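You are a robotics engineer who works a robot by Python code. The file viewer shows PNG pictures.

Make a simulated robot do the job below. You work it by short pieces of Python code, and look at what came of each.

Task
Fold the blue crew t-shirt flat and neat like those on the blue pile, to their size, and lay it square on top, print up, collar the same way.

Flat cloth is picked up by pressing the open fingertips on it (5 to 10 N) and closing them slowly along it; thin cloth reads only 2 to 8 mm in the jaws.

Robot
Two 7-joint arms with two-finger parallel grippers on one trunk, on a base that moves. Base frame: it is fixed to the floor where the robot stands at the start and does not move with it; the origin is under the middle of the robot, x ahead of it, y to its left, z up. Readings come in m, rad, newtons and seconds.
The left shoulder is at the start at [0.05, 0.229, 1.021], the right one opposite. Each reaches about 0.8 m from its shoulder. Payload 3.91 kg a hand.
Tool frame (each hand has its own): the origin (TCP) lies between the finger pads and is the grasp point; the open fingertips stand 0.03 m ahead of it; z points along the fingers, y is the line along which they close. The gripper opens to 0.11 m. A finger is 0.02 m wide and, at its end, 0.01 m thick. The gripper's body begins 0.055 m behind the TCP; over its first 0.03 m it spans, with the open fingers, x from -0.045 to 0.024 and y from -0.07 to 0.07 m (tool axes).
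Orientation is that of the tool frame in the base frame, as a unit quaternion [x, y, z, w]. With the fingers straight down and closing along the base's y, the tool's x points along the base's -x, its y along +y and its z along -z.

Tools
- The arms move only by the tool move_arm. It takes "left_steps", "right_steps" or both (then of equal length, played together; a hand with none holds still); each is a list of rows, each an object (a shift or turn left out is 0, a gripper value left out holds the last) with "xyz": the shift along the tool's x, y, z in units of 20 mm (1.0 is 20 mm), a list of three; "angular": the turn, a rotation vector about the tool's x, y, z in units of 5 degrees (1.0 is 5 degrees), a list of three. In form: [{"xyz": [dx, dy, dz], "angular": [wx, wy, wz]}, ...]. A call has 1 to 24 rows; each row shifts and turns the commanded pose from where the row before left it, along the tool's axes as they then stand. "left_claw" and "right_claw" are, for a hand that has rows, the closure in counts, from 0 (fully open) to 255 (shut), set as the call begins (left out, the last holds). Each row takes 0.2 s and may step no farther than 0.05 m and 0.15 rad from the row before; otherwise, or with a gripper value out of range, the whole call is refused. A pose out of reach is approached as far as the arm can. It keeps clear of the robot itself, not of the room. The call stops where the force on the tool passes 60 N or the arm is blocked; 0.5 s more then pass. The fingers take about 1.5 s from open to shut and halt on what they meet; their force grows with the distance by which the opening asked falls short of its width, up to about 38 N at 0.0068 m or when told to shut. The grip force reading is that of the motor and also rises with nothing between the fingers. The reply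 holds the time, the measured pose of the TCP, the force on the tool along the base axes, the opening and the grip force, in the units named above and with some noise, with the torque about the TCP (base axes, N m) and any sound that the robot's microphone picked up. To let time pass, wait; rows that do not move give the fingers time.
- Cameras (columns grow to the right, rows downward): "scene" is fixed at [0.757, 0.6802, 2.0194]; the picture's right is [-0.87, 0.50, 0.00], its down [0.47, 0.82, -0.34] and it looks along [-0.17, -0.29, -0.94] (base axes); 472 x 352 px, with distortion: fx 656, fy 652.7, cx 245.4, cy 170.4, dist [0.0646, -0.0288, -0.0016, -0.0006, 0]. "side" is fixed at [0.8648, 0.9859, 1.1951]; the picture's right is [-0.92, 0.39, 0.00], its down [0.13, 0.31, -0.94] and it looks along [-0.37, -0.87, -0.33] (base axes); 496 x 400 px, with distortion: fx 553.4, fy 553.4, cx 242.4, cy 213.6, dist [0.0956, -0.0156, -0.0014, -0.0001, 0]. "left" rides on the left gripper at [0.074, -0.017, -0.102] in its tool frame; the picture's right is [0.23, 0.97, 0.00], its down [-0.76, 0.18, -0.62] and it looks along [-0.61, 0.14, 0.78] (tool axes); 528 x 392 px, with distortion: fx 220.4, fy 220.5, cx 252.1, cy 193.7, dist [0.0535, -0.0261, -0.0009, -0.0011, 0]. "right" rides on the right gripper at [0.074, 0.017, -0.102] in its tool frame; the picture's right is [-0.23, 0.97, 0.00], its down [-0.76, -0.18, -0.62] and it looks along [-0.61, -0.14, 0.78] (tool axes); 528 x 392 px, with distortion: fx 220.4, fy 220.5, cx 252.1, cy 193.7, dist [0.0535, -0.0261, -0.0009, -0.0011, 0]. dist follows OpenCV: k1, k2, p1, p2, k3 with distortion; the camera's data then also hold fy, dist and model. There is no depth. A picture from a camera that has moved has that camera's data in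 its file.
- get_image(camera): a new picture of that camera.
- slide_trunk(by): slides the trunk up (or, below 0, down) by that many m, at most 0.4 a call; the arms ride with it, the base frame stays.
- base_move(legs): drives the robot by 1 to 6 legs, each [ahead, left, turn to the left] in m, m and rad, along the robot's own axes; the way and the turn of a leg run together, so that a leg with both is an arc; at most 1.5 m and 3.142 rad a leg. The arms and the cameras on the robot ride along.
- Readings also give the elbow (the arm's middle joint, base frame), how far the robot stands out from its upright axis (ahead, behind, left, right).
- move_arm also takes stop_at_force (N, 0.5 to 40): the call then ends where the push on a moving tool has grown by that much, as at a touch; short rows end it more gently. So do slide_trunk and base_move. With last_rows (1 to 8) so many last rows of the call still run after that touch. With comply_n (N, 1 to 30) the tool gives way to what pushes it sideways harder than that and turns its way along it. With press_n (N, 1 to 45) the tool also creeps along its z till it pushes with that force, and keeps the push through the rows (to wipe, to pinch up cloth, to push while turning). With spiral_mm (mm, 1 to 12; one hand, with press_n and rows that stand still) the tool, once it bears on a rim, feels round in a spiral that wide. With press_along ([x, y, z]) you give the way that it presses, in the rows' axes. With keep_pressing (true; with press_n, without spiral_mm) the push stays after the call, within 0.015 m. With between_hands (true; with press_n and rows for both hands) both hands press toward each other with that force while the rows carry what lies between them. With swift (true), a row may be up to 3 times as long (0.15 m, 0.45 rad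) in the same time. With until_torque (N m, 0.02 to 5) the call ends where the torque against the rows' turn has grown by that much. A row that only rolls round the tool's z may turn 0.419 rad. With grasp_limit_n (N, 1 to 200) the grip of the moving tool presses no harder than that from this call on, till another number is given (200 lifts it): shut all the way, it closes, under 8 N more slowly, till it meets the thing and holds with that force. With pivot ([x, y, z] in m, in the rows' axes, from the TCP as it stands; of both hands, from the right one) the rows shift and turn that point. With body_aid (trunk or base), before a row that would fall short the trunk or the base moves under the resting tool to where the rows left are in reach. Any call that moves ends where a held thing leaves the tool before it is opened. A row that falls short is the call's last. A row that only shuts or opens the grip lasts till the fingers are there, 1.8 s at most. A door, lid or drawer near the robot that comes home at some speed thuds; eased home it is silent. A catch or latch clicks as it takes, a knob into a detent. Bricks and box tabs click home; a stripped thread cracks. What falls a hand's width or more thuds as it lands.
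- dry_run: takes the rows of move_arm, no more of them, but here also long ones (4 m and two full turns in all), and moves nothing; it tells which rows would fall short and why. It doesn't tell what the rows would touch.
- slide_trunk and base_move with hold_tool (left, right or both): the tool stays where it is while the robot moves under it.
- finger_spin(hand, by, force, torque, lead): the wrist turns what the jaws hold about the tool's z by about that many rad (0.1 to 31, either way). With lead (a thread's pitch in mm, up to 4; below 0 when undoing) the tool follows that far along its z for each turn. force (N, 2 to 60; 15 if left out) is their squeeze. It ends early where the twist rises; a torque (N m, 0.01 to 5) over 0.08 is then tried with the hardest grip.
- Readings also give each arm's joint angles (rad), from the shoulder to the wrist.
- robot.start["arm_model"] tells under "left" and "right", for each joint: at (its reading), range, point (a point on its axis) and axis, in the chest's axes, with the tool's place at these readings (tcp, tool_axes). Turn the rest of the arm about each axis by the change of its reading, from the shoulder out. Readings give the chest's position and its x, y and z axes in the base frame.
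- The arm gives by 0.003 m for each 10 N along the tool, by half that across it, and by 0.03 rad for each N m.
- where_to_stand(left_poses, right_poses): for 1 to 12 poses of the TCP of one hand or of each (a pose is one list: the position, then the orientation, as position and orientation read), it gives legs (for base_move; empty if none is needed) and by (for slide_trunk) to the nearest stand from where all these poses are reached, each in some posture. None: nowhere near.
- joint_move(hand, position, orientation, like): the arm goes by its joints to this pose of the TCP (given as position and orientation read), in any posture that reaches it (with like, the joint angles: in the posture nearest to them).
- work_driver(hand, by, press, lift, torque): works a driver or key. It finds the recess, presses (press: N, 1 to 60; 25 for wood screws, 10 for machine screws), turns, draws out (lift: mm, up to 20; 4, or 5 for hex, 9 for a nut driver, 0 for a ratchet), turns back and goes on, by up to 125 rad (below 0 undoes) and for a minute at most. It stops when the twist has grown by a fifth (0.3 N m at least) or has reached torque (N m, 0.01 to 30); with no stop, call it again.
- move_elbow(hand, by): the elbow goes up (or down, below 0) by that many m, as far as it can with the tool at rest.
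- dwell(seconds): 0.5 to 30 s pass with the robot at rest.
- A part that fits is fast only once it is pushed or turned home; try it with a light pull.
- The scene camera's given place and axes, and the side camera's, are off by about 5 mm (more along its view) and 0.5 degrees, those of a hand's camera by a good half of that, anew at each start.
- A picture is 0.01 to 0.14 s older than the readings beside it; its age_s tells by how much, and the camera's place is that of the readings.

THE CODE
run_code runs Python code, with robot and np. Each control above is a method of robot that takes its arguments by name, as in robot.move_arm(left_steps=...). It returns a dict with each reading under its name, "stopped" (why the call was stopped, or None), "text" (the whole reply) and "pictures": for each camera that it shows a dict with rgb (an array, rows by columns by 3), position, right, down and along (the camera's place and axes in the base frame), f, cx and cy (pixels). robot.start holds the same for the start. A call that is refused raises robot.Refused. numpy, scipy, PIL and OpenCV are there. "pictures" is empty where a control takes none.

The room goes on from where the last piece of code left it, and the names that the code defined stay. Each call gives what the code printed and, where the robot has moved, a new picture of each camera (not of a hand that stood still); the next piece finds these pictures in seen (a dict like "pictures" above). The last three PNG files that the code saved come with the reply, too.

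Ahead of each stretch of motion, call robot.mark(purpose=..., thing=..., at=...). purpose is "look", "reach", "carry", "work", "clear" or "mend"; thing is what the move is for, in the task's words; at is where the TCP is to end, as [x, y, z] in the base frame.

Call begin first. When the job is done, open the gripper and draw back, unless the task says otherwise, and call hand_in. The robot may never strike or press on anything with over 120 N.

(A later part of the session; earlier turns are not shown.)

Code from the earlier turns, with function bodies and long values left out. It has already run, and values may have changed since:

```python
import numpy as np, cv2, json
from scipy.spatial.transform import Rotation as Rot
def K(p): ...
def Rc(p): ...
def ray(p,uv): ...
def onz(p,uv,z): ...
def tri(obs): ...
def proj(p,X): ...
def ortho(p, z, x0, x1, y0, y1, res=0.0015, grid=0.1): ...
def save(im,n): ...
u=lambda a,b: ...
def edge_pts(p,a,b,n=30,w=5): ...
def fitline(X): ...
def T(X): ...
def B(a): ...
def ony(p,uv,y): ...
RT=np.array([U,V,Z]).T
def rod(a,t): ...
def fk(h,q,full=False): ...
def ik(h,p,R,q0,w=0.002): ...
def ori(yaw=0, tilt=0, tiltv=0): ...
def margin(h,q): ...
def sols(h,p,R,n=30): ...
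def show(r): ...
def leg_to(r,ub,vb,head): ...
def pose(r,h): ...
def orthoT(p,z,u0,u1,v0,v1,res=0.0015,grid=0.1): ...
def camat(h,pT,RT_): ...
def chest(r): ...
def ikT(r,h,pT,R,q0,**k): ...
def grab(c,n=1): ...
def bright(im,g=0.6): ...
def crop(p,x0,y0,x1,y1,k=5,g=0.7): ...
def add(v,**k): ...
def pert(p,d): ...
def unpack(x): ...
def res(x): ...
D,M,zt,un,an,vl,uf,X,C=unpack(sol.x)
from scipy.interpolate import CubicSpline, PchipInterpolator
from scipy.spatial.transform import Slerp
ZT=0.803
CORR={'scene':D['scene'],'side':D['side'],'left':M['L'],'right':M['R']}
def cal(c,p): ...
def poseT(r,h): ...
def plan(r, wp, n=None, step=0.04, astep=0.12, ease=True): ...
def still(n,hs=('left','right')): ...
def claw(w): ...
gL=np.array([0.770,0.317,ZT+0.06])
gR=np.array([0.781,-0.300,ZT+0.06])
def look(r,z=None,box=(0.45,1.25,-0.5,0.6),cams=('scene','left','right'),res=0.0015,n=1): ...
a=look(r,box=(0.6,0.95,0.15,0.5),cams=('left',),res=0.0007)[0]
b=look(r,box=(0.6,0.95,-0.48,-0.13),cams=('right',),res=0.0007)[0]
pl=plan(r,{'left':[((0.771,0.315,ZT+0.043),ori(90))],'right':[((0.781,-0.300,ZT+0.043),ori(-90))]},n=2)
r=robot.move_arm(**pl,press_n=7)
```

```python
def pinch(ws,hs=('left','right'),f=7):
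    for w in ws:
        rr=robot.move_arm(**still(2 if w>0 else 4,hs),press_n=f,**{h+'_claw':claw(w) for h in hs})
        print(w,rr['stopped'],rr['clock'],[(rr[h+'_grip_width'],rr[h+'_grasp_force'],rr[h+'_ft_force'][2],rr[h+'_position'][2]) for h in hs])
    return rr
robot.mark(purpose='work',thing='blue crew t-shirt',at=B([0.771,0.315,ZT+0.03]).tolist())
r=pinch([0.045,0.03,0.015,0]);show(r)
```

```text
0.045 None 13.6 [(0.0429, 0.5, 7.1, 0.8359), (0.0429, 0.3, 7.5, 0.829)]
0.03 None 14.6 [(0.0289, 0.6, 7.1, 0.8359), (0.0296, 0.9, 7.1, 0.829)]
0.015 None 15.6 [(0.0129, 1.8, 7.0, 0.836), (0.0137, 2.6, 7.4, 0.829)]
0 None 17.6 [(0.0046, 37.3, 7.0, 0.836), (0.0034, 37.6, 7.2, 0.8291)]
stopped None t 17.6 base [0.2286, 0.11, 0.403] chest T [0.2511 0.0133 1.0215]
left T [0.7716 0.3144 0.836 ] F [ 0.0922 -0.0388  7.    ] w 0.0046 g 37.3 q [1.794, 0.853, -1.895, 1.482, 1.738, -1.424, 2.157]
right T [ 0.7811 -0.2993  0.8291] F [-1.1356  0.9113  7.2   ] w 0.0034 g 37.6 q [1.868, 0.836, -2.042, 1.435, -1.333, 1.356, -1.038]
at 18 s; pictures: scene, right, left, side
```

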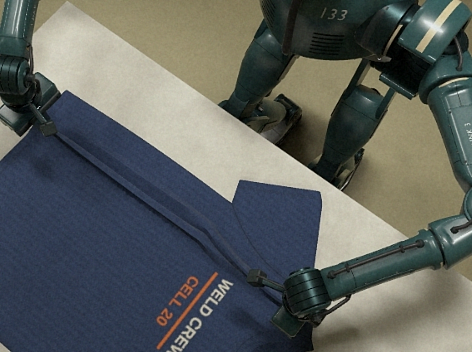

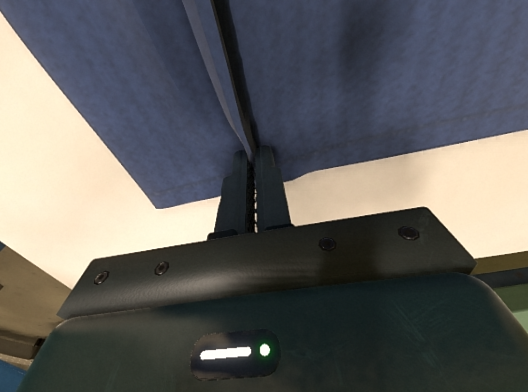

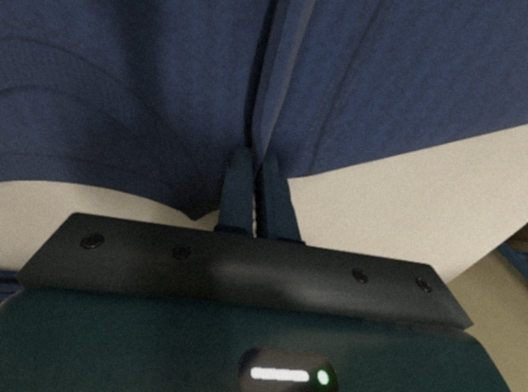

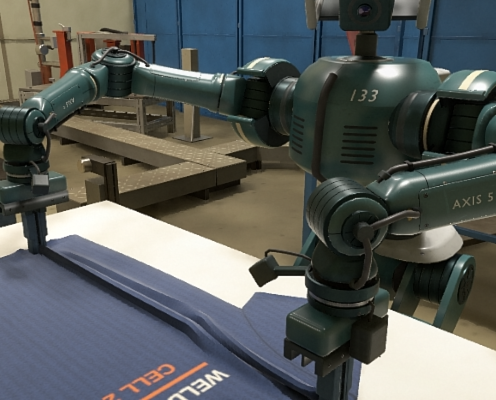

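```python
DZ={'left':0.836-0.03,'right':0.829-0.03}   # told tip height at touch
def tip(h,uu,vv,hh,R): return (np.array([uu,vv,DZ[h]+hh])-0.03*R[:,2],R)
vL,vR=0.3165,-0.3015
def both(lst,du=0.0):
    return {'left':[tip('left',a-du,vL,b,ori(90,t)) for a,b,t in lst],'right':[tip('right',a+du,vR,b,ori(-90,t)) for a,b,t in lst]}
for tl in (45,60,75):
    pl=plan(r,both([(0.765,0.10,5),(0.68,0.32,tl*0.5),(0.57,0.48,tl*0.85),(0.50,0.51,tl)]),n=24)
    print(tl,robot.dry_run(**pl)['text'])
    for h in('left','right'):
        q=r[h+'_joint angles']
        for p_,R_ in both([(0.765,0.10,5),(0.68,0.32,tl*0.5),(0.57,0.48,tl*0.85),(0.50,0.51,tl),(0.50,0.37,tl*0.8),(0.66,0.22,20)])[h]:
            q,e,a=ikT(r,h,p_,R_,q);print('   ',h,q.round(2),round(e,3),round(a,3),margin(h,q).min().round(2))
```

```text
45 left hand would fall short: row 22, 23, 24 (row 22: joint 1, 6 at its end (1 is at the shoulder); short by 0.016 m and 0.017 rad; another posture of the arm reaches the last pose; with body_aid the robot looks for a place from which the rows are in reach)
right hand would fall short: row 22, 23, 24 (row 22: joint 1, 6 at its end (1 is at the shoulder); short by 0.027 m and 0.035 rad; another posture of the arm reaches the last pose; with body_aid the robot looks for a place from which the rows are in reach)
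    left [ 1.98  0.9  -1.83  1.55  1.77 -1.57  2.19] 0.0 0.0 0.44
    left [ 2.41  1.   -1.61  1.7   1.86 -1.86  2.3 ] 0.0 0.0 0.14
    left [ 2.92  0.94 -1.69  1.58  2.   -1.96  2.28] 0.006 0.035 0.05
    left [ 2.92  1.03 -1.44  1.7   1.98 -1.96  2.37] 0.025 0.165 0.05
    left [ 2.92  1.24 -1.58  2.09  2.15 -1.96  2.55] 0.012 0.059 0.05
    left [ 2.47  1.16 -1.88  2.    1.85 -1.66  2.39] 0.0 0.0 0.35
    right [ 2.07  0.92 -1.99  1.56 -1.32  1.5  -0.99] 0.0 0.0 0.51
    right [ 2.52  1.04 -1.77  1.72 -1.25  1.81 -0.88] 0.0 0.0 0.2
    right [ 2.92  0.99 -1.68  1.61 -1.16  1.96 -0.87] 0.009 0.049 0.05
    right [ 2.92  1.08 -1.44  1.73 -1.17  1.96 -0.78] 0.027 0.18 0.05
    right [ 2.92  1.3  -1.58  2.12 -1.01  1.96 -0.62] 0.017 0.082 0.05
    right [ 2.47  1.22 -1.9   2.02 -1.32  1.67 -0.78] 0.0 0.0 0.34
60 every row is in reach
    left [ 1.98  0.9  -1.83  1.55  1.77 -1.57  2.19] 0.0 0.0 0.44
    left [ 2.41  1.07 -1.58  1.82  1.79 -1.79  2.34] 0.0 0.0 0.22
    left [ 2.77  1.03 -1.41  1.75  1.83 -1.96  2.36] 0.0 0.0 0.05
    left [ 2.92  1.08 -1.33  1.83  1.86 -1.96  2.4 ] 0.007 0.052 0.05
    left [ 2.92  1.31 -1.46  2.2   2.06 -1.96  2.57] 0.0 0.002 0.05
    left [ 2.41  1.17 -1.81  2.    1.83 -1.68  2.39] 0.0 0.0 0.32
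    right [ 2.07  0.92 -1.99  1.56 -1.32  1.5  -0.99] 0.0 0.0 0.51
    right [ 2.52  1.11 -1.74  1.84 -1.33  1.74 -0.84] 0.0 0.0 0.27
    right [ 2.87  1.08 -1.53  1.77 -1.29  1.92 -0.82] 0.0 0.0 0.08
    right [ 2.92  1.13 -1.33  1.86 -1.29  1.96 -0.77] 0.009 0.065 0.05
    right [ 2.92  1.37 -1.46  2.22 -1.09  1.96 -0.61] 0.004 0.025 0.05
    right [ 2.41  1.22 -1.83  2.02 -1.33  1.69 -0.78] 0.0 0.0 0.31
75 every row is in reach
    left [ 1.98  0.9  -1.83  1.55  1.77 -1.57  2.19] 0.0 0.0 0.44
    left [ 2.4   1.14 -1.55  1.93  1.71 -1.71  2.37] 0.0 0.0 0.3
    left [ 2.73  1.14 -1.32  1.95  1.71 -1.83  2.4 ] 0.0 0.0 0.17
    left [ 2.87  1.17 -1.22  2.02  1.73 -1.88  2.44] 0.0 0.0 0.09
    left [ 2.81  1.4  -1.26  2.34  1.96 -1.89  2.58] 0.0 0.0 0.11
    left [ 2.29  1.18 -1.67  2.    1.8  -1.73  2.4 ] 0.0 0.0 0.27
    right [ 2.07  0.92 -1.99  1.56 -1.32  1.5  -0.99] 0.0 0.0 0.51
    right [ 2.52  1.19 -1.7   1.95 -1.42  1.67 -0.8 ] 0.0 0.0 0.34
    right [ 2.86  1.19 -1.46  1.97 -1.41  1.8  -0.77] 0.0 0.0 0.11
    right [ 2.92  1.22 -1.26  2.03 -1.4   1.88 -0.73] 0.0 0.0 0.05
    right [ 2.86  1.46 -1.31  2.35 -1.18  1.91 -0.61] 0.0 0.0 0.1
    right [ 2.33  1.23 -1.72  2.02 -1.35  1.72 -0.77] 0.0 0.0 0.28
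at 18 s; pictures: scene, side
```

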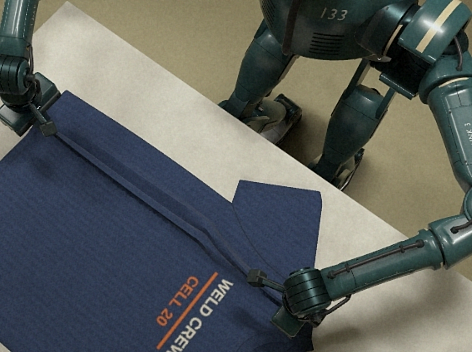

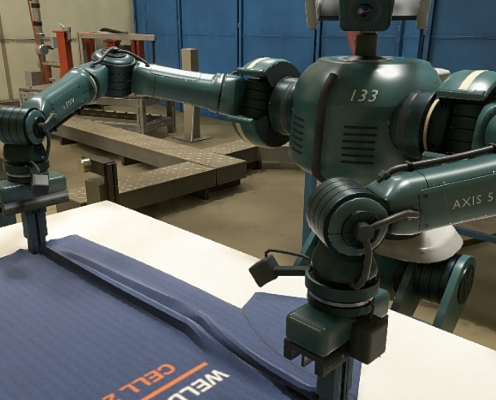

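```python
vL,vR=0.3155,-0.3005
pl=plan(r,both([(0.768,0.10,8),(0.69,0.32,40),(0.58,0.47,65),(0.505,0.505,75)],du=0.002),n=24)
robot.mark(purpose='work',thing='blue crew t-shirt',at=B([0.476,0.3155,1.32]).tolist())
r=robot.move_arm(**pl);show(r)
```

```text
stopped None t 23.6 base [0.2286, 0.11, 0.403] chest T [0.2521 0.0134 1.0217]
left T [0.4766 0.3127 1.3147] F [ 0.1603 -0.3928 -0.5   ] w 0.0042 g 38.0 q [2.77, 1.168, -1.11, 2.051, 1.71, -1.909, 2.463]
right T [ 0.4778 -0.3013  1.3091] F [ 2.0122  1.4321 -1.1   ] w 0.0034 g 37.8 q [2.784, 1.225, -1.124, 2.063, -1.431, 1.908, -0.71]
at 24 s; pictures: scene, right, left, side
```

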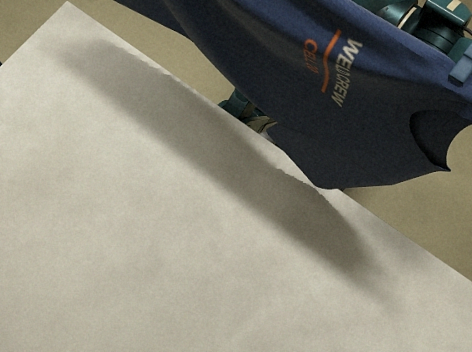

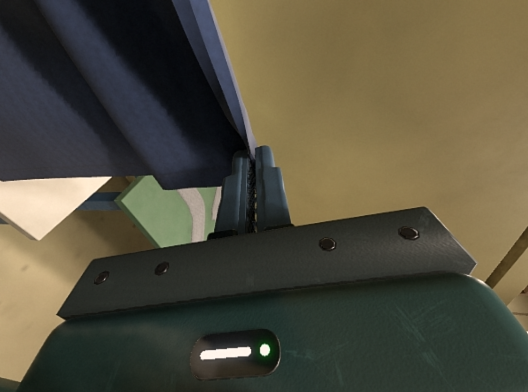

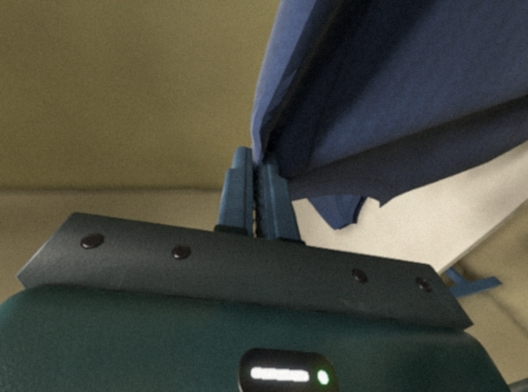

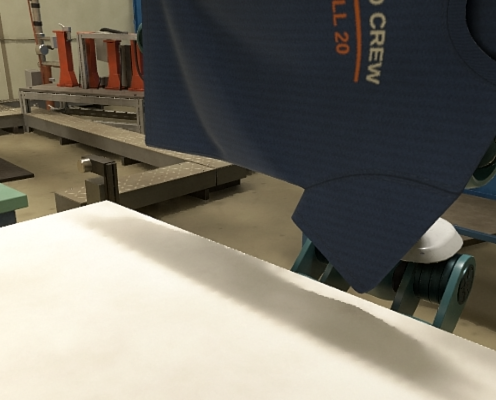

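```python
S=cal('scene',grab('scene',3));Sd=cal('side',grab('side',3))
save(crop(S,150,0,472,220,k=4,g=0.55),'a.png');save(crop(Sd,120,0,496,320,k=3,g=0.55),'b.png')
```

```text
at 26 s; pictures: a.png, b.png
```

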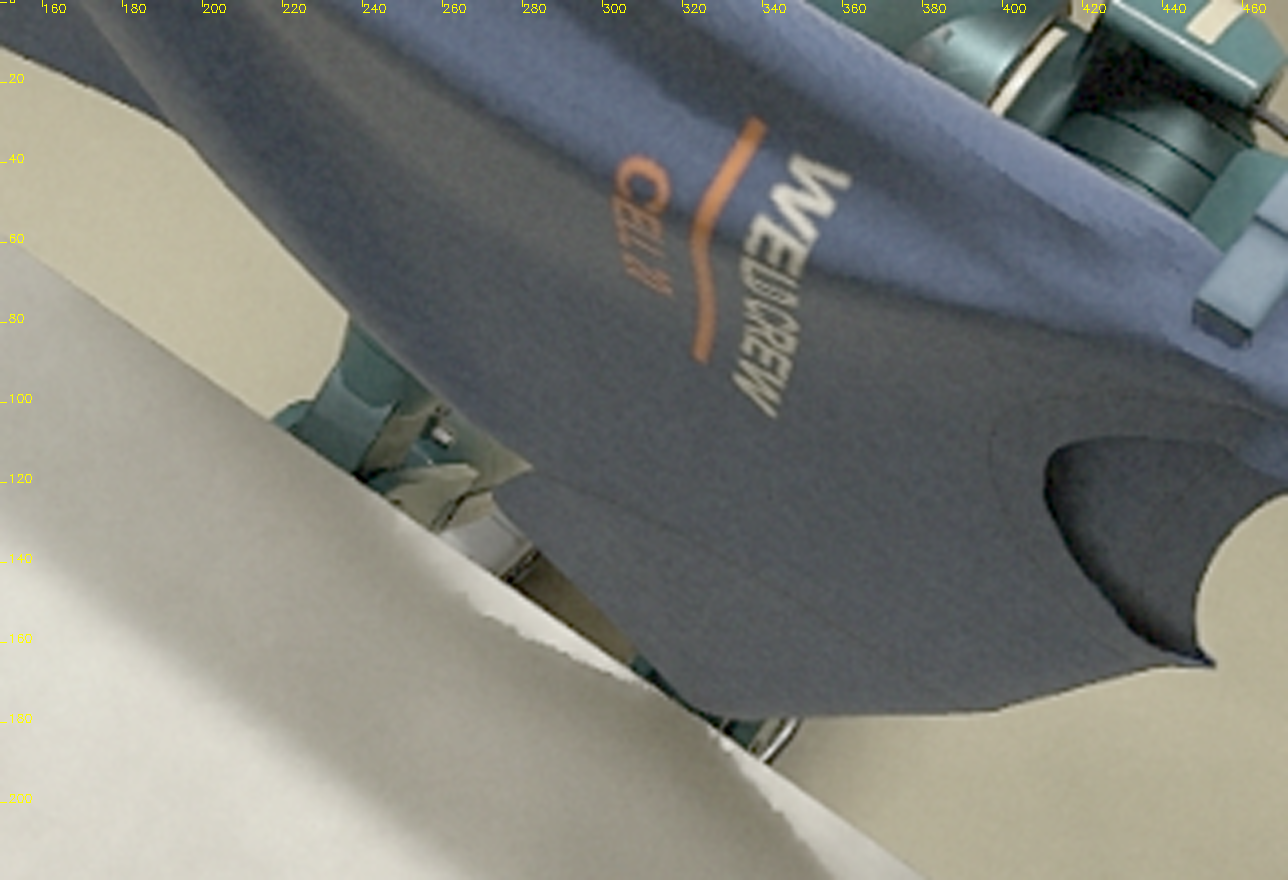

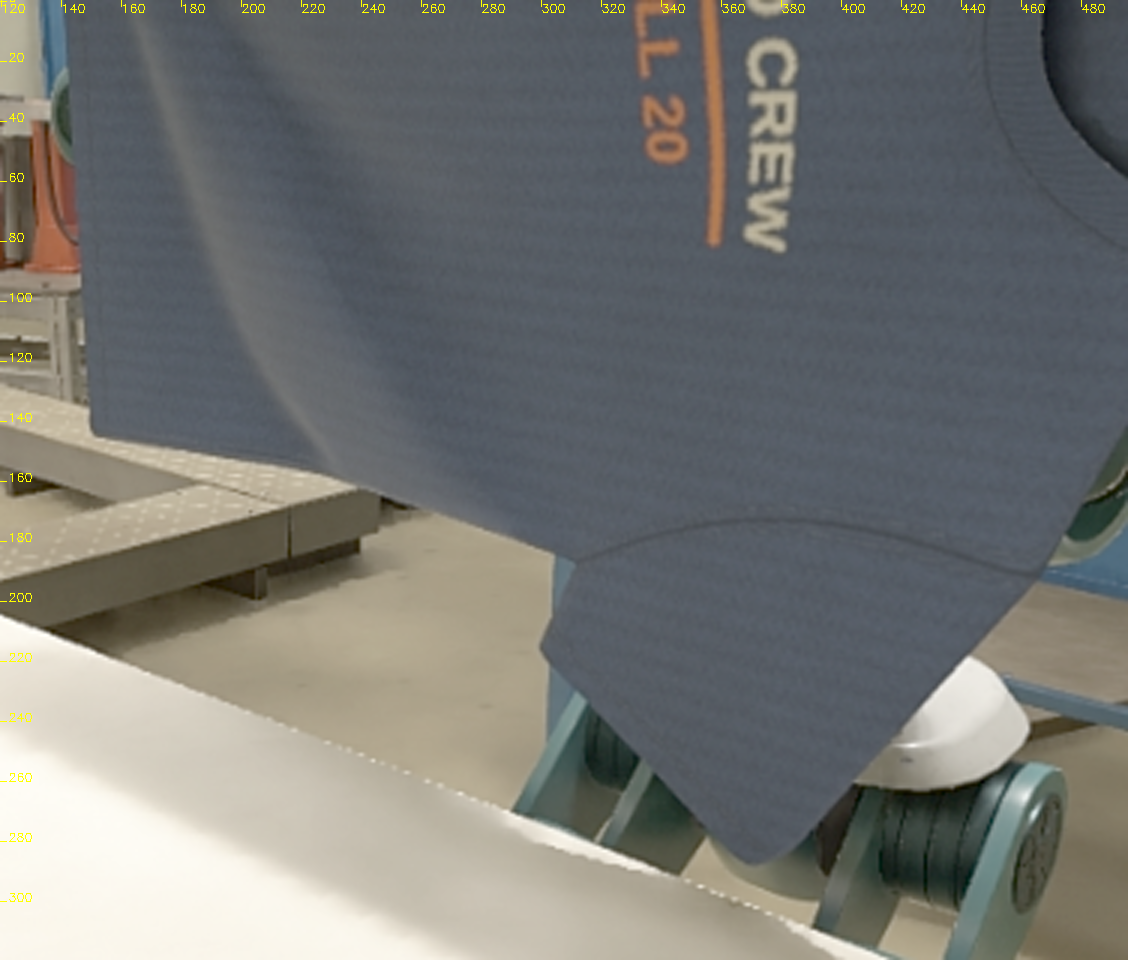

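```python
for n,a,b in [('tip',(324.5,177.5),(371.2,287.8)),('sl1',(272.7,121.5),(299.5,215.8)),('armpit',(282.5,116),(311.5,187)),('sh',(398,177.3),(466,190.5)),('bar2',(324.5,90),(357.5,81.5))]:
    X_,e=tri([(S,a),(Sd,b)]);print(n,T(X_),np.round(e,4))
o,d=ray(Sd,(150,144));o=T(o);d=T(d);print('hem',o+d*(-0.32-o[1])/d[1])
pl=plan(r,both([(0.502,0.43,72),(0.505,0.375,66),(0.56,0.335,50),(0.66,0.225,22)],du=0.002),n=20)
print(robot.dry_run(**pl)['text'])
```

```text
tip [0.531  0.2089 0.8256] [0.0021 0.0021]
sl1 [0.5278 0.0744 0.9006] [0. 0.]
armpit [0.5279 0.094  0.9518] [0.0005 0.0005]
sh [0.5179 0.3196 0.9932] [0.0014 0.0014]
bar2 [0.5173 0.1538 1.1102] [0.0005 0.0005]
hem [ 0.516  -0.32    0.9503]
every row is in reach
at 26 s; pictures: scene, side
```

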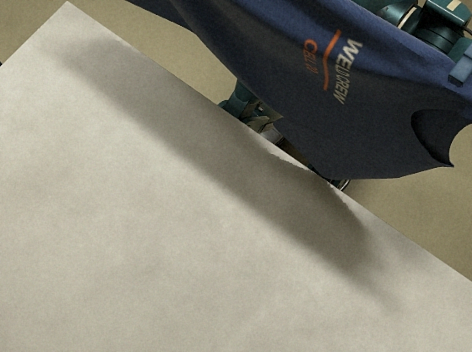

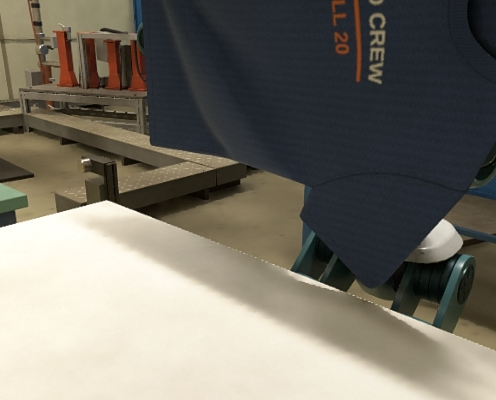

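```python
import time
for i in range(8):
    g=robot.get_image(camera='side');p=cal('side',g['pictures']['side']);im=p['rgb'].astype(int)
    m=(im[...,2]>im[...,1]+8)&(im[...,2]>im[...,0]+12)&(im[...,1]-im[...,0]<22);m[:250]=0;m[:,:330]=0;m[:,400:]=0
    m=cv2.morphologyEx(m.astype(np.uint8),cv2.MORPH_OPEN,np.ones((3,3)))
    ys,xs=np.nonzero(m);k=ys>=ys.max()-1;o,d=ray(p,(xs[k].mean(),ys.max()));o=T(o);d=T(d)
    print(g.get('clock'),xs[k].mean(),ys.max(),o+d*(0.209-o[1])/d[1])
pl=plan(r,both([(0.482,0.49,80),(0.48,0.43,78),(0.495,0.375,70),(0.555,0.335,50),(0.66,0.225,22)],du=0.002),n=22)
print(robot.dry_run(**pl)['text'])
```

```text
Traceback (most recent call last):
  File "code21", line 7, in <module>
    ys,xs=np.nonzero(m);k=ys>=ys.max()-1;o,d=ray(p,(xs[k].mean(),ys.max()));o=T(o);d=T(d)
                              ~~~~~~^^
ValueError: zero-size array to reduction operation maximum which has no identity
at 26 s; pictures: none, as the robot has not moved
```

```python
ims=[]
for i in range(4):
    g=robot.get_image(camera='side');p=cal('side',g['pictures']['side']);ims.append(crop(p,280,200,420,320,k=3));print(g.get('clock'))
save(np.hstack(ims),'a.png')
pl=plan(r,both([(0.482,0.49,80),(0.48,0.43,78),(0.495,0.375,70),(0.555,0.335,50),(0.66,0.225,22)],du=0.002),n=22)
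print(robot.dry_run(**pl)['text'])
```

```text
None
None
None
None
every row is in reach
at 26 s; pictures: scene, side, a.png
```

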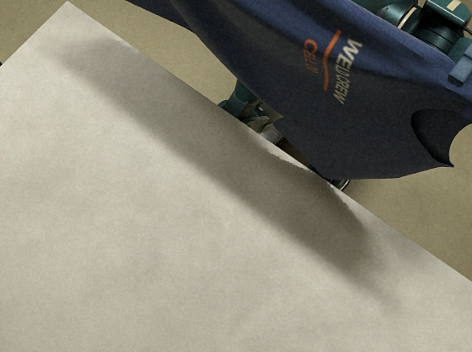

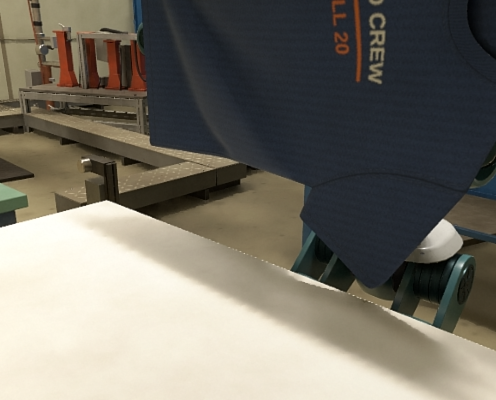

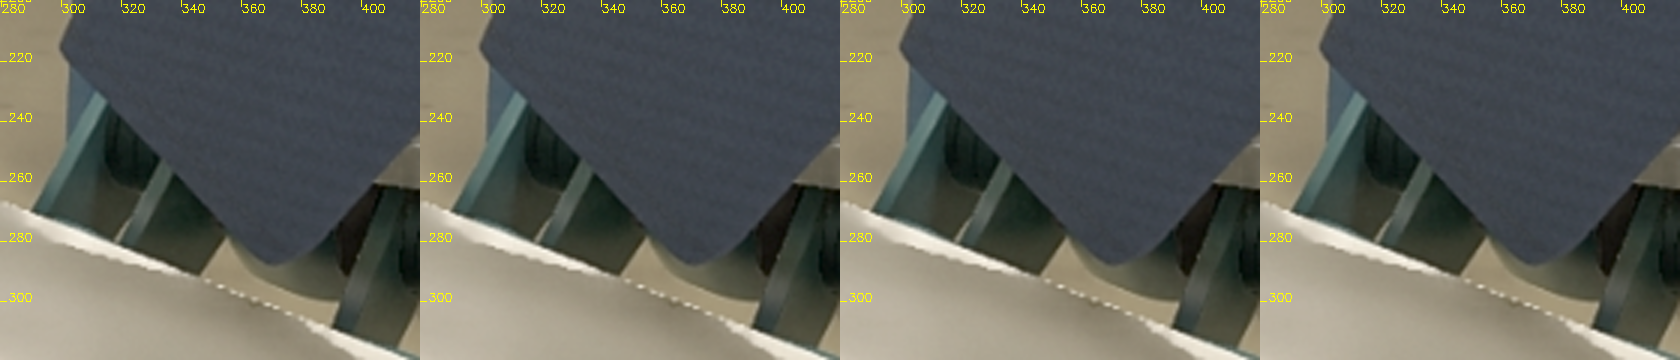

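```python
pl=plan(r,both([(0.478,0.503,79),(0.474,0.47,80),(0.485,0.385,72)],du=0.002),n=12)
d=robot.dry_run(**pl)['text'];print(d)
if d.startswith('every'):
    robot.mark(purpose='work',thing='blue crew t-shirt',at=B([0.457,0.3155,1.2]).tolist())
    r=robot.move_arm(**pl);show(r)
```

```text
every row is in reach
stopped None t 28.8 base [0.2286, 0.11, 0.403] chest T [0.252  0.0133 1.0217]
left T [0.4547 0.3142 1.2003] F [ 0.1603 -0.3928 -0.5   ] w 0.0042 g 38.1 q [2.655, 1.447, -0.946, 2.435, 1.909, -1.873, 2.601]
right T [ 0.4587 -0.3003  1.1927] F [ 1.7744  1.6406 -1.1   ] w 0.0034 g 38.5 q [2.595, 1.534, -0.901, 2.447, -1.236, 1.848, -0.611]
at 29 s; pictures: scene, right, left, side
```

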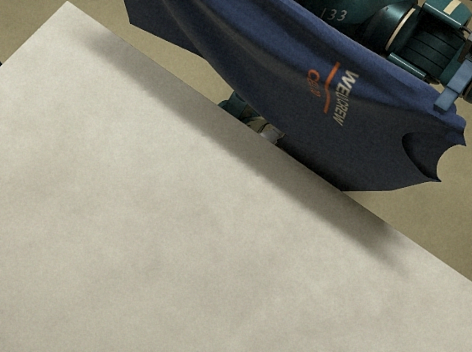

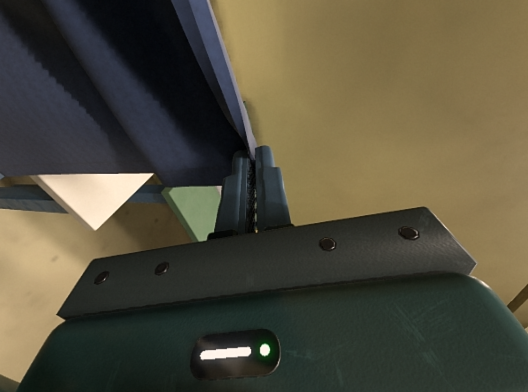

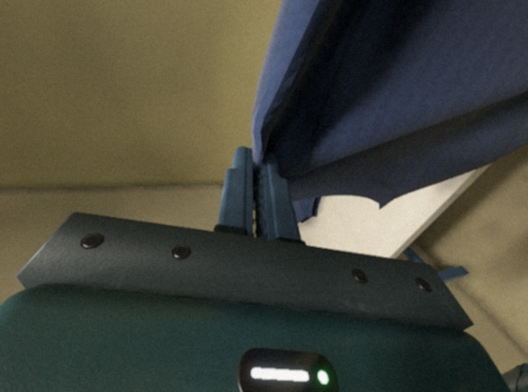

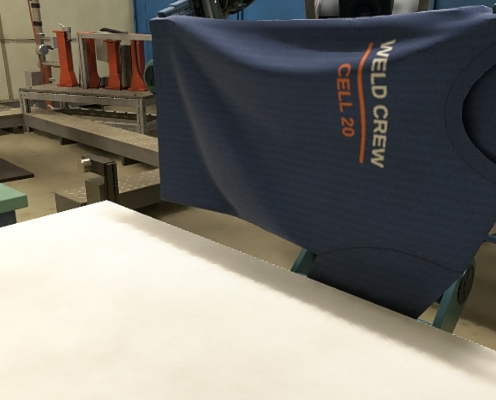

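```python
pl=plan(r,both([(0.535,0.365,60),(0.585,0.33,46),(0.69,0.225,20)],du=0.002),n=14)
d=robot.dry_run(**pl)['text'];print(d)
if d.startswith('every'):
    robot.mark(purpose='work',thing='blue crew t-shirt',at=B([0.765,0.3155,1.06]).tolist())
    r=robot.move_arm(**pl);show(r)
```

```text
every row is in reach
stopped None t 33.9 base [0.2286, 0.11, 0.403] chest T [0.252  0.013  1.0204]
left T [0.6771 0.315  1.0595] F [ 0.1362 -0.7081 -0.3   ] w 0.0042 g 38.1 q [2.093, 1.115, -1.464, 1.904, 1.735, -1.785, 2.375]
right T [ 0.6812 -0.3018  1.0514] F [ 0.4797  0.8831 -0.6   ] w 0.003 g 38.3 q [2.042, 1.155, -1.426, 1.904, -1.44, 1.803, -0.799]
at 34 s; pictures: scene, right, left, side
```

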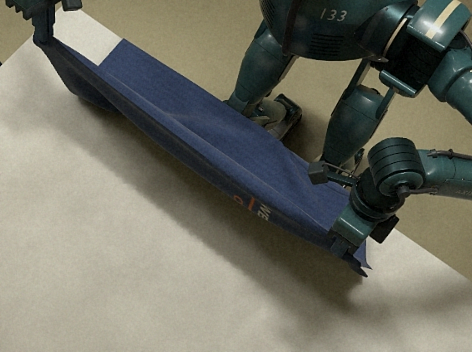

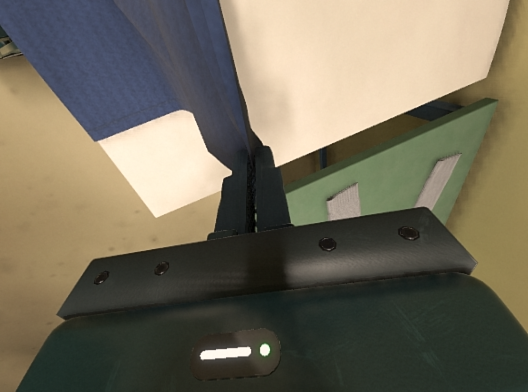

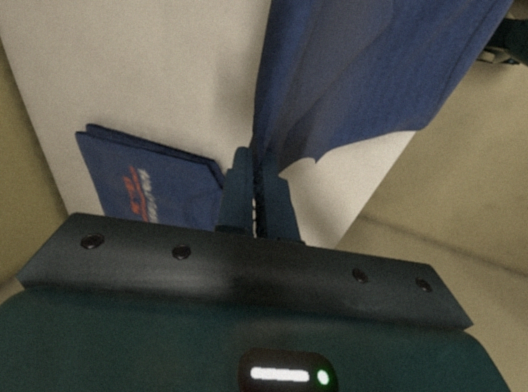

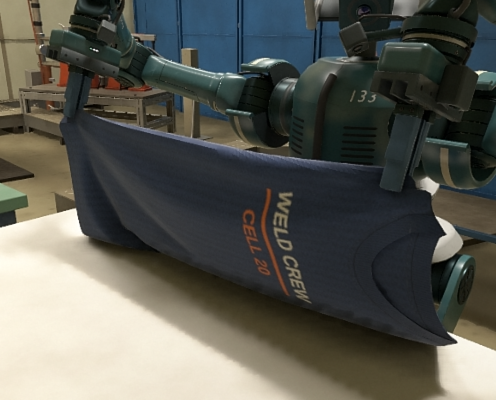

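```python
robot.mark(purpose='work',thing='blue crew t-shirt',at=B([0.767,0.315,1.06]).tolist())
r=robot.base_move(legs=[[0.09,0,0]]);show(r)
for ue,tl in[(0.92,-10),(0.93,-5),(0.94,0),(0.92,-20)]:
    pl=plan(r,both([(0.84,0.135,8),(0.895,0.055,tl/2),(ue,0.008,tl)],du=0.002),n=14)
    print(ue,tl,robot.dry_run(**pl)['text'])
```

```text
stopped None t 35.3 base [0.3124, 0.1418, 0.404] chest T [0.3416 0.0137 1.0205]
left T [0.7661 0.3154 1.06  ] F [-0.0481 -0.6306 -0.4   ] w 0.0042 g 38.2 q [2.094, 1.115, -1.464, 1.902, 1.738, -1.787, 2.377]
right T [ 0.7706 -0.3012  1.0521] F [ 0.4116  1.2372 -0.6   ] w 0.003 g 37.8 q [2.044, 1.154, -1.426, 1.902, -1.44, 1.806, -0.801]
0.92 -10 every row is in reach
0.93 -5 every row is in reach
0.94 0 every row is in reach
0.92 -20 every row is in reach
at 35 s; pictures: scene, right, left, side
```

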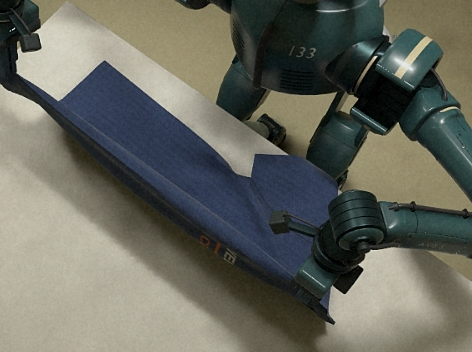

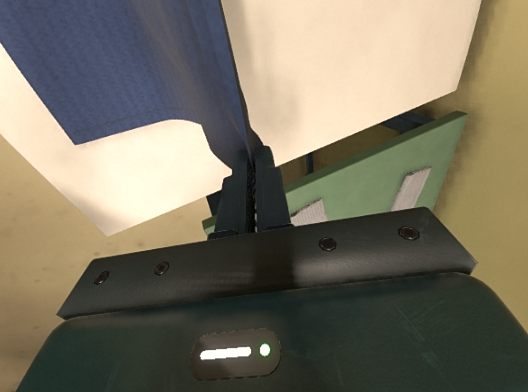

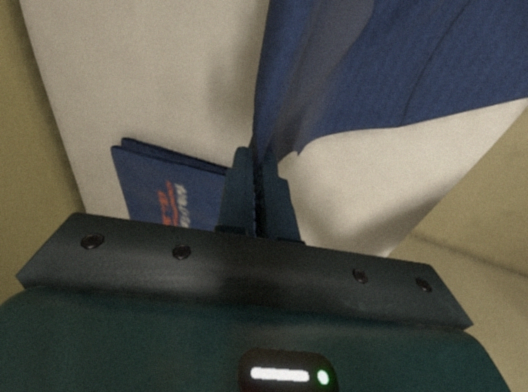

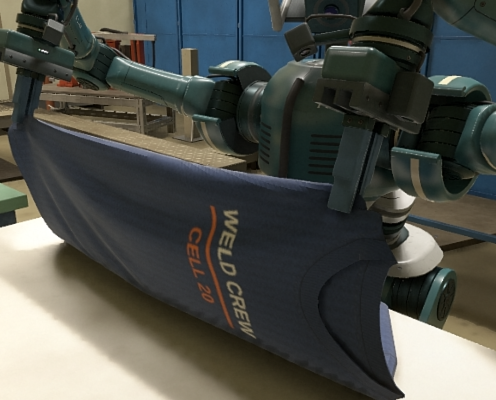

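```python
save(np.hstack(look(r,box=(0.45,1.0,-0.45,0.5),cams=('scene',),res=0.001)),'o.png')
for ue,tl in[(0.95,-10),(0.96,0),(0.97,0),(0.98,0),(0.95,-20)]:
    pl=plan(r,both([(0.86,0.135,8),(ue-0.03,0.055,tl/2),(ue,0.008,tl)],du=0.002),n=14)
    print(ue,tl,robot.dry_run(**pl)['text'])
```

```text
0.95 -10 every row is in reach
0.96 0 every row is in reach
0.97 0 every row is in reach
0.98 0 every row is in reach
0.95 -20 left hand would fall short: row 13, 14 (row 13: the arm is stretched; short by 0.013 m and 0.035 rad; no clear posture reaches the last pose from here; it does with the base 0.1 m ahead and 0.0 to the left; it does with the tool turned by [0.209, -0.489, 0.0] rad about the base axes; with body_aid the robot looks for a place from which the rows are in reach)
right hand would fall short: row 13, 14 (row 13: the arm is stretched; short by 0.016 m and 0.052 rad; no clear posture reaches the last pose from here; it does with the base 0.1 m ahead and 0.0 to the left; it does with the tool turned by [0.209, -0.489, 0.0] rad about the base axes; with body_aid the robot looks for a place from which the rows are in reach)
at 37 s; pictures: scene, side, o.png
```

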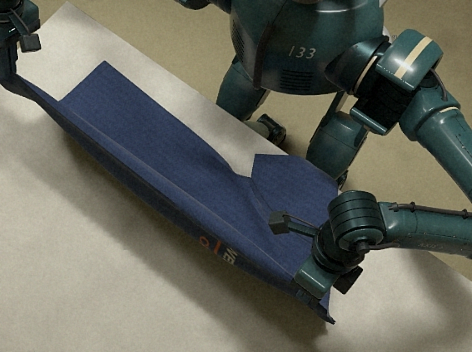

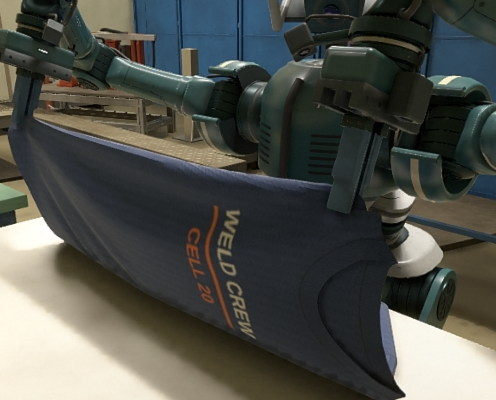

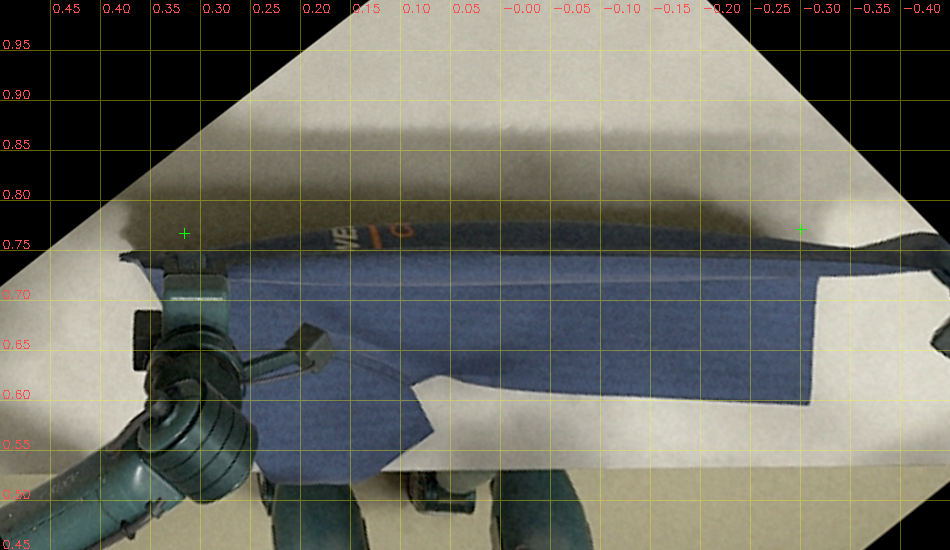

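```python
pl=plan(r,both([(0.86,0.16,12),(0.94,0.062,4),(0.977,0.008,0)],du=0.001),n=16)
d=robot.dry_run(**pl)['text'];print(d)
if d.startswith('every'):
    robot.mark(purpose='work',thing='blue crew t-shirt',at=B([0.976,0.3155,0.844]).tolist())
    r=robot.move_arm(**pl);show(r)
    save(np.vstack(look(r,box=(0.45,1.1,-0.45,0.5),cams=('scene',),res=0.001)),'o.png')
```

```text
every row is in reach
stopped None t 40.3 base [0.3128, 0.142, 0.404] chest T [0.3418 0.0137 1.0208]
left T [0.9767 0.3153 0.8448] F [-0.3781 -0.3834  0.5   ] w 0.0042 g 37.6 q [1.613, 0.436, -1.63, 0.651, 1.627, -1.576, 1.777]
right T [ 0.9781 -0.3002  0.8369] F [-0.4222  0.2859  0.4   ] w 0.0034 g 38.0 q [1.588, 0.475, -1.595, 0.66, -1.552, 1.569, -1.384]
at 40 s; pictures: scene, right, left, side, o.png
```

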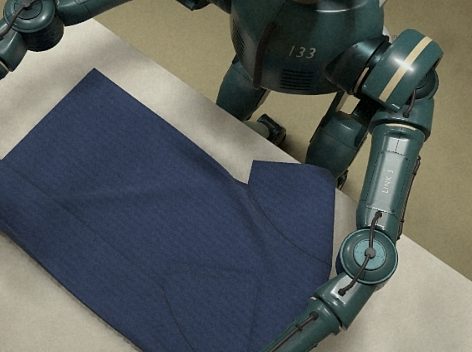

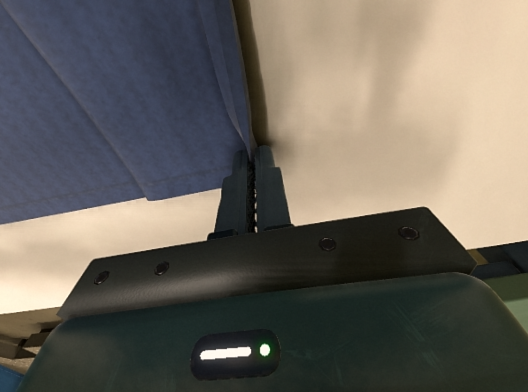

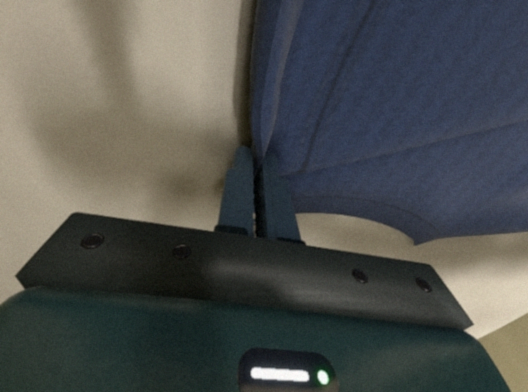

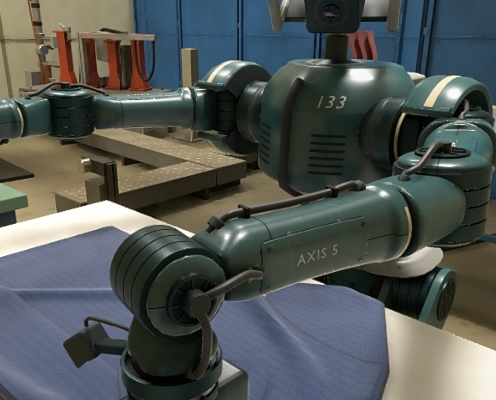

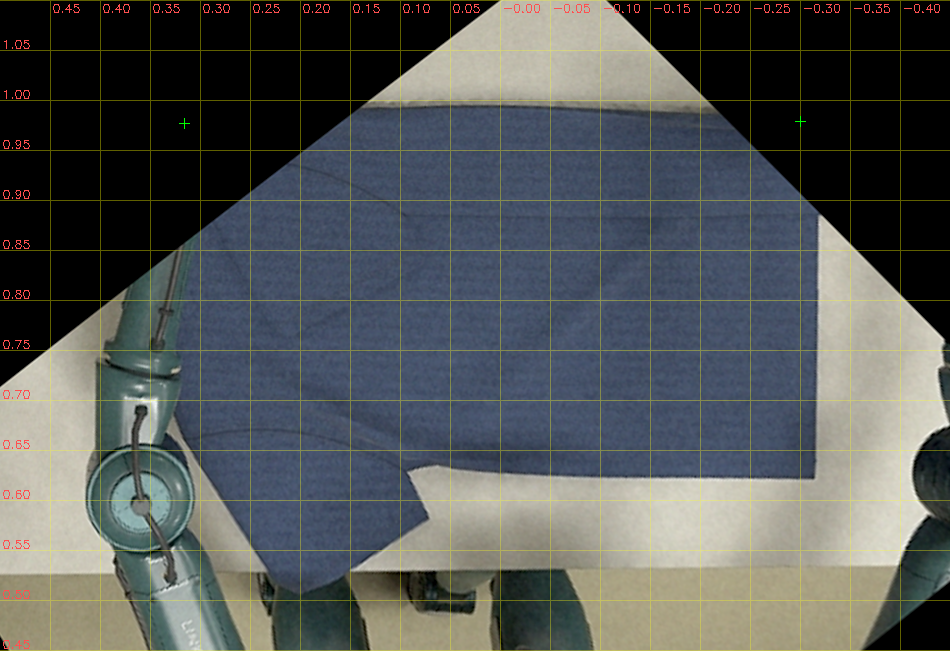

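```python
robot.mark(purpose='clear',thing='blue crew t-shirt',at=B([0.83,0.29,1.0]).tolist())
pl=plan(r,{'left':[((0.979,0.3155,0.89),ori(90)),((0.93,0.305,0.97),ori(90)),((0.83,0.29,1.0),ori(90))],'right':[((0.98,-0.30,0.885),ori(-90)),((0.93,-0.30,0.965),ori(-90)),((0.83,-0.295,0.99),ori(-90))]},n=10)
for k in pl: pl[k]=[{'xyz':[0,0,0]}]*4+pl[k]
r=robot.move_arm(**pl,left_claw=claw(0.05),right_claw=claw(0.05));show(r)
a=look(r,box=(0.45,1.1,-0.45,0.5),cams=('scene',),res=0.001,n=3)[0]
b=look(r,box=(0.5,1.1,0.1,0.5),cams=('left',),res=0.001,n=4)[0];c_=look(r,box=(0.5,1.1,-0.5,-0.1),cams=('right',),res=0.001,n=3)[0]
save(a,'o.png');save(np.hstack([b[:600],c_[:600]]),'o2.png')
```

```text
stopped None t 44.9 base [0.3128, 0.142, 0.404] chest T [0.3419 0.0137 1.02  ]
left T [0.8296 0.2899 0.9994] F [0.2231 0.0147 0.1   ] w 0.0498 g 0.0 q [1.939, 0.833, -1.571, 1.506, 1.806, -1.854, 2.271]
right T [ 0.8321 -0.295   0.9903] F [-0.1309 -0.0534 -0.1   ] w 0.0498 g 0.1 q [1.936, 0.908, -1.592, 1.494, -1.36, 1.855, -0.944]
at 45 s; pictures: scene, right, left, side, o.png, o2.png
```

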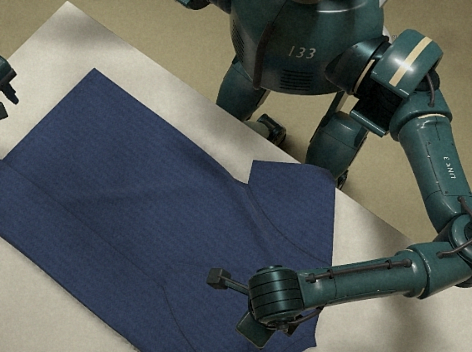

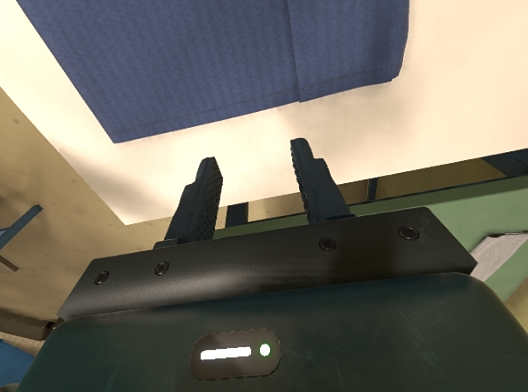

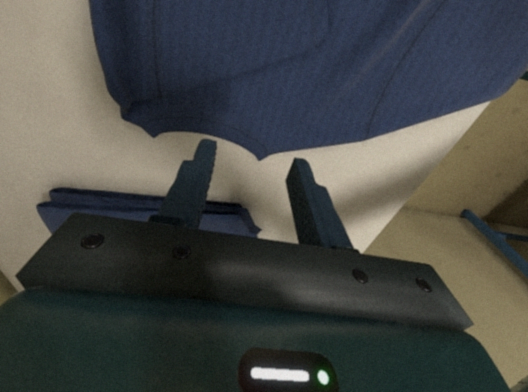

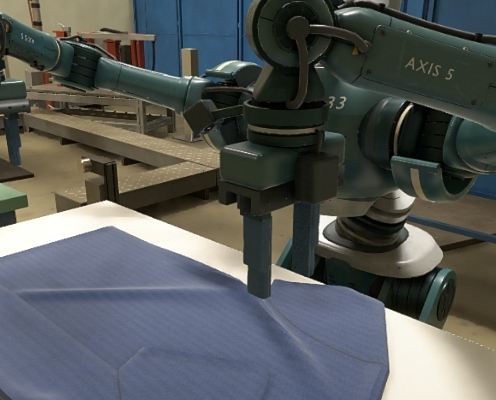

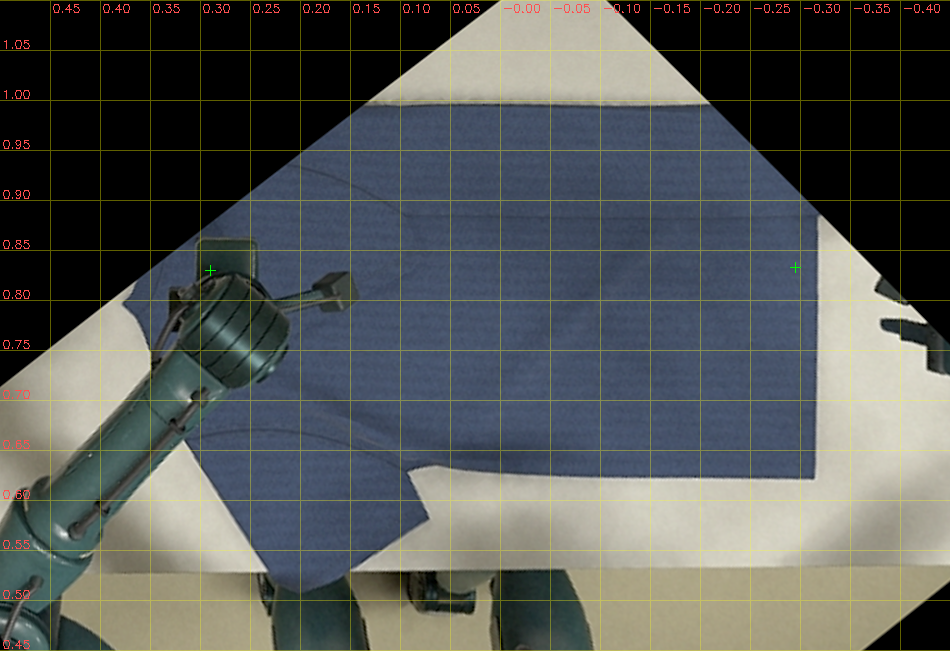

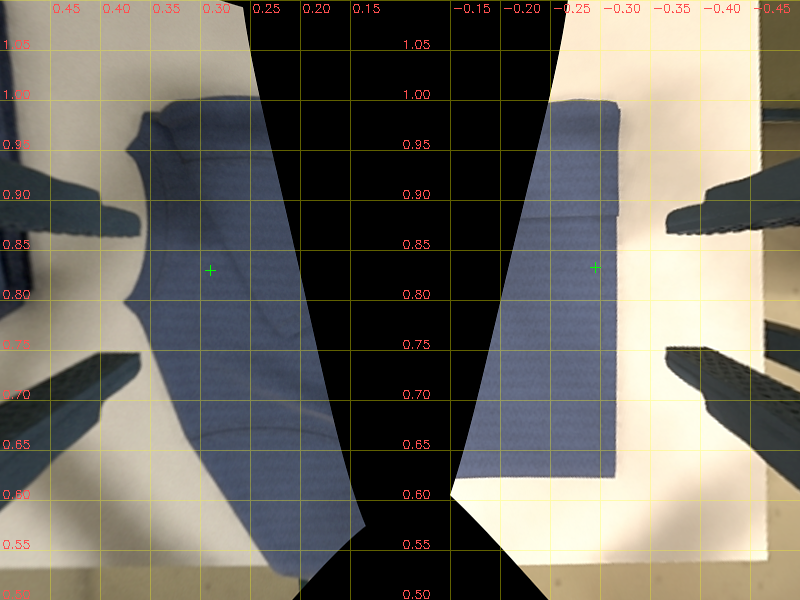

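```python
wL=(0.590,0.240);wR=(0.649,-0.293)
pl=plan(r,{'left':[tip('left',0.66,0.25,0.11,ori(90)),tip('left',*wL,0.025,ori(90))],'right':[tip('right',0.70,-0.293,0.11,ori(-90)),tip('right',*wR,0.025,ori(-90))]},n=10)
print(robot.dry_run(**pl)['text'])
for h,w,y in(('left',wL,90),('right',wR,-90)):
    q,e,a=ikT(r,h,*tip(h,*w,0,ori(y)),r[h+'_joint angles']);print(q,e,a,margin(h,q))
    c,A=chest(r);print([T(c+A@p).round(2) for p in fk(h,q,True)[2]])
```

```text
left hand would fall short: row 9, 10 (row 9: joint 4 at its end (1 is at the shoulder); short by 0.018 m and 0.0 rad; the last pose is in reach with the trunk moved by -0.1 m; with body_aid the robot looks for a place from which the rows are in reach)
[ 1.6537  1.1702 -1.6351  2.4633  1.6983 -1.5835  2.8562] 0.021748437795405 0.10251382228976859 [1.3134 1.3954 0.9305 0.05   1.164  0.4236 0.1458]
[array([0.39, 0.18, 1.02]), array([0.39, 0.24, 1.02]), array([0.43, 0.33, 1.02]), array([0.53, 0.52, 1.03]), array([0.57, 0.44, 1.03]), array([0.63, 0.24, 1.03]), array([0.63, 0.24, 0.97])]
[ 1.7455  1.4487 -1.7576  2.3678 -1.5656  1.5463 -0.6476] 2.0515853136301275e-05 0.00012701168578052436 [1.2216 1.117  0.8081 0.1455 1.2967 0.4608 2.3544]
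[array([ 0.39, -0.15,  1.02]), array([ 0.39, -0.22,  1.02]), array([ 0.4 , -0.31,  1.02]), array([ 0.45, -0.52,  1.03]), array([ 0.53, -0.46,  1.02]), array([ 0.65, -0.29,  1.02]), array([ 0.65, -0.29,  0.96])]
at 45 s; pictures: scene, side
```

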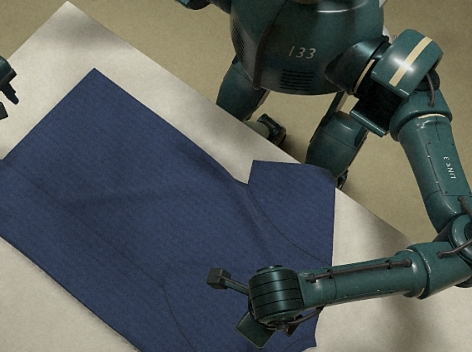

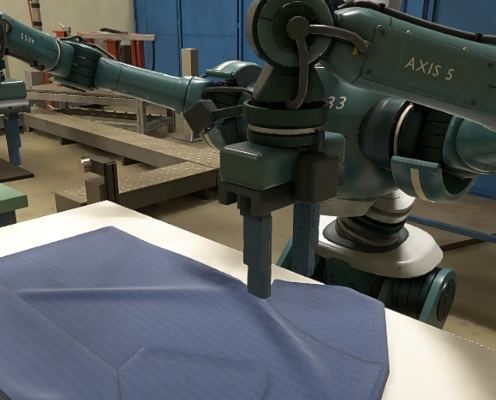

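```python
robot.mark(purpose='reach',thing='blue crew t-shirt',at=B([*wL,0.85]).tolist())
r=robot.base_move(legs=[[-0.055,0,0]])
pl=plan(r,{'left':[tip('left',0.65,0.25,0.10,ori(90)),tip('left',*wL,0.02,ori(90))],'right':[tip('right',0.685,-0.293,0.10,ori(-90)),tip('right',*wR,0.02,ori(-90))]},n=9)
d=robot.dry_run(**pl)['text'];print(d)
if d.startswith('every'):
    r=robot.move_arm(**pl,left_claw=claw(0.046),right_claw=claw(0.046))
show(r)
a=look(r,box=(0.48,0.78,0.1,0.4),cams=('left',),res=0.0006,n=3)[0];b=look(r,box=(0.5,0.8,-0.43,-0.13),cams=('right',),res=0.0006)[0]
save(np.hstack([a[:500,:500],b[:500,:500]]),'o.png')
```

```text
every row is in reach
stopped None t 49.0 base [0.2607, 0.126, 0.404] chest T [0.2864 0.0135 1.0199]
left T [0.5908 0.2399 0.8559] F [-0.0534  0.1309  0.1   ] w 0.0467 g 0.1 q [1.754, 1.148, -1.66, 2.407, 1.676, -1.567, 2.819]
right T [ 0.6491 -0.294   0.8488] F [ 0.1844 -0.0775  0.1   ] w 0.046 g 0.1 q [1.709, 1.307, -1.656, 2.166, -1.515, 1.59, -0.71]
at 49 s; pictures: scene, right, left, side, o.png
```

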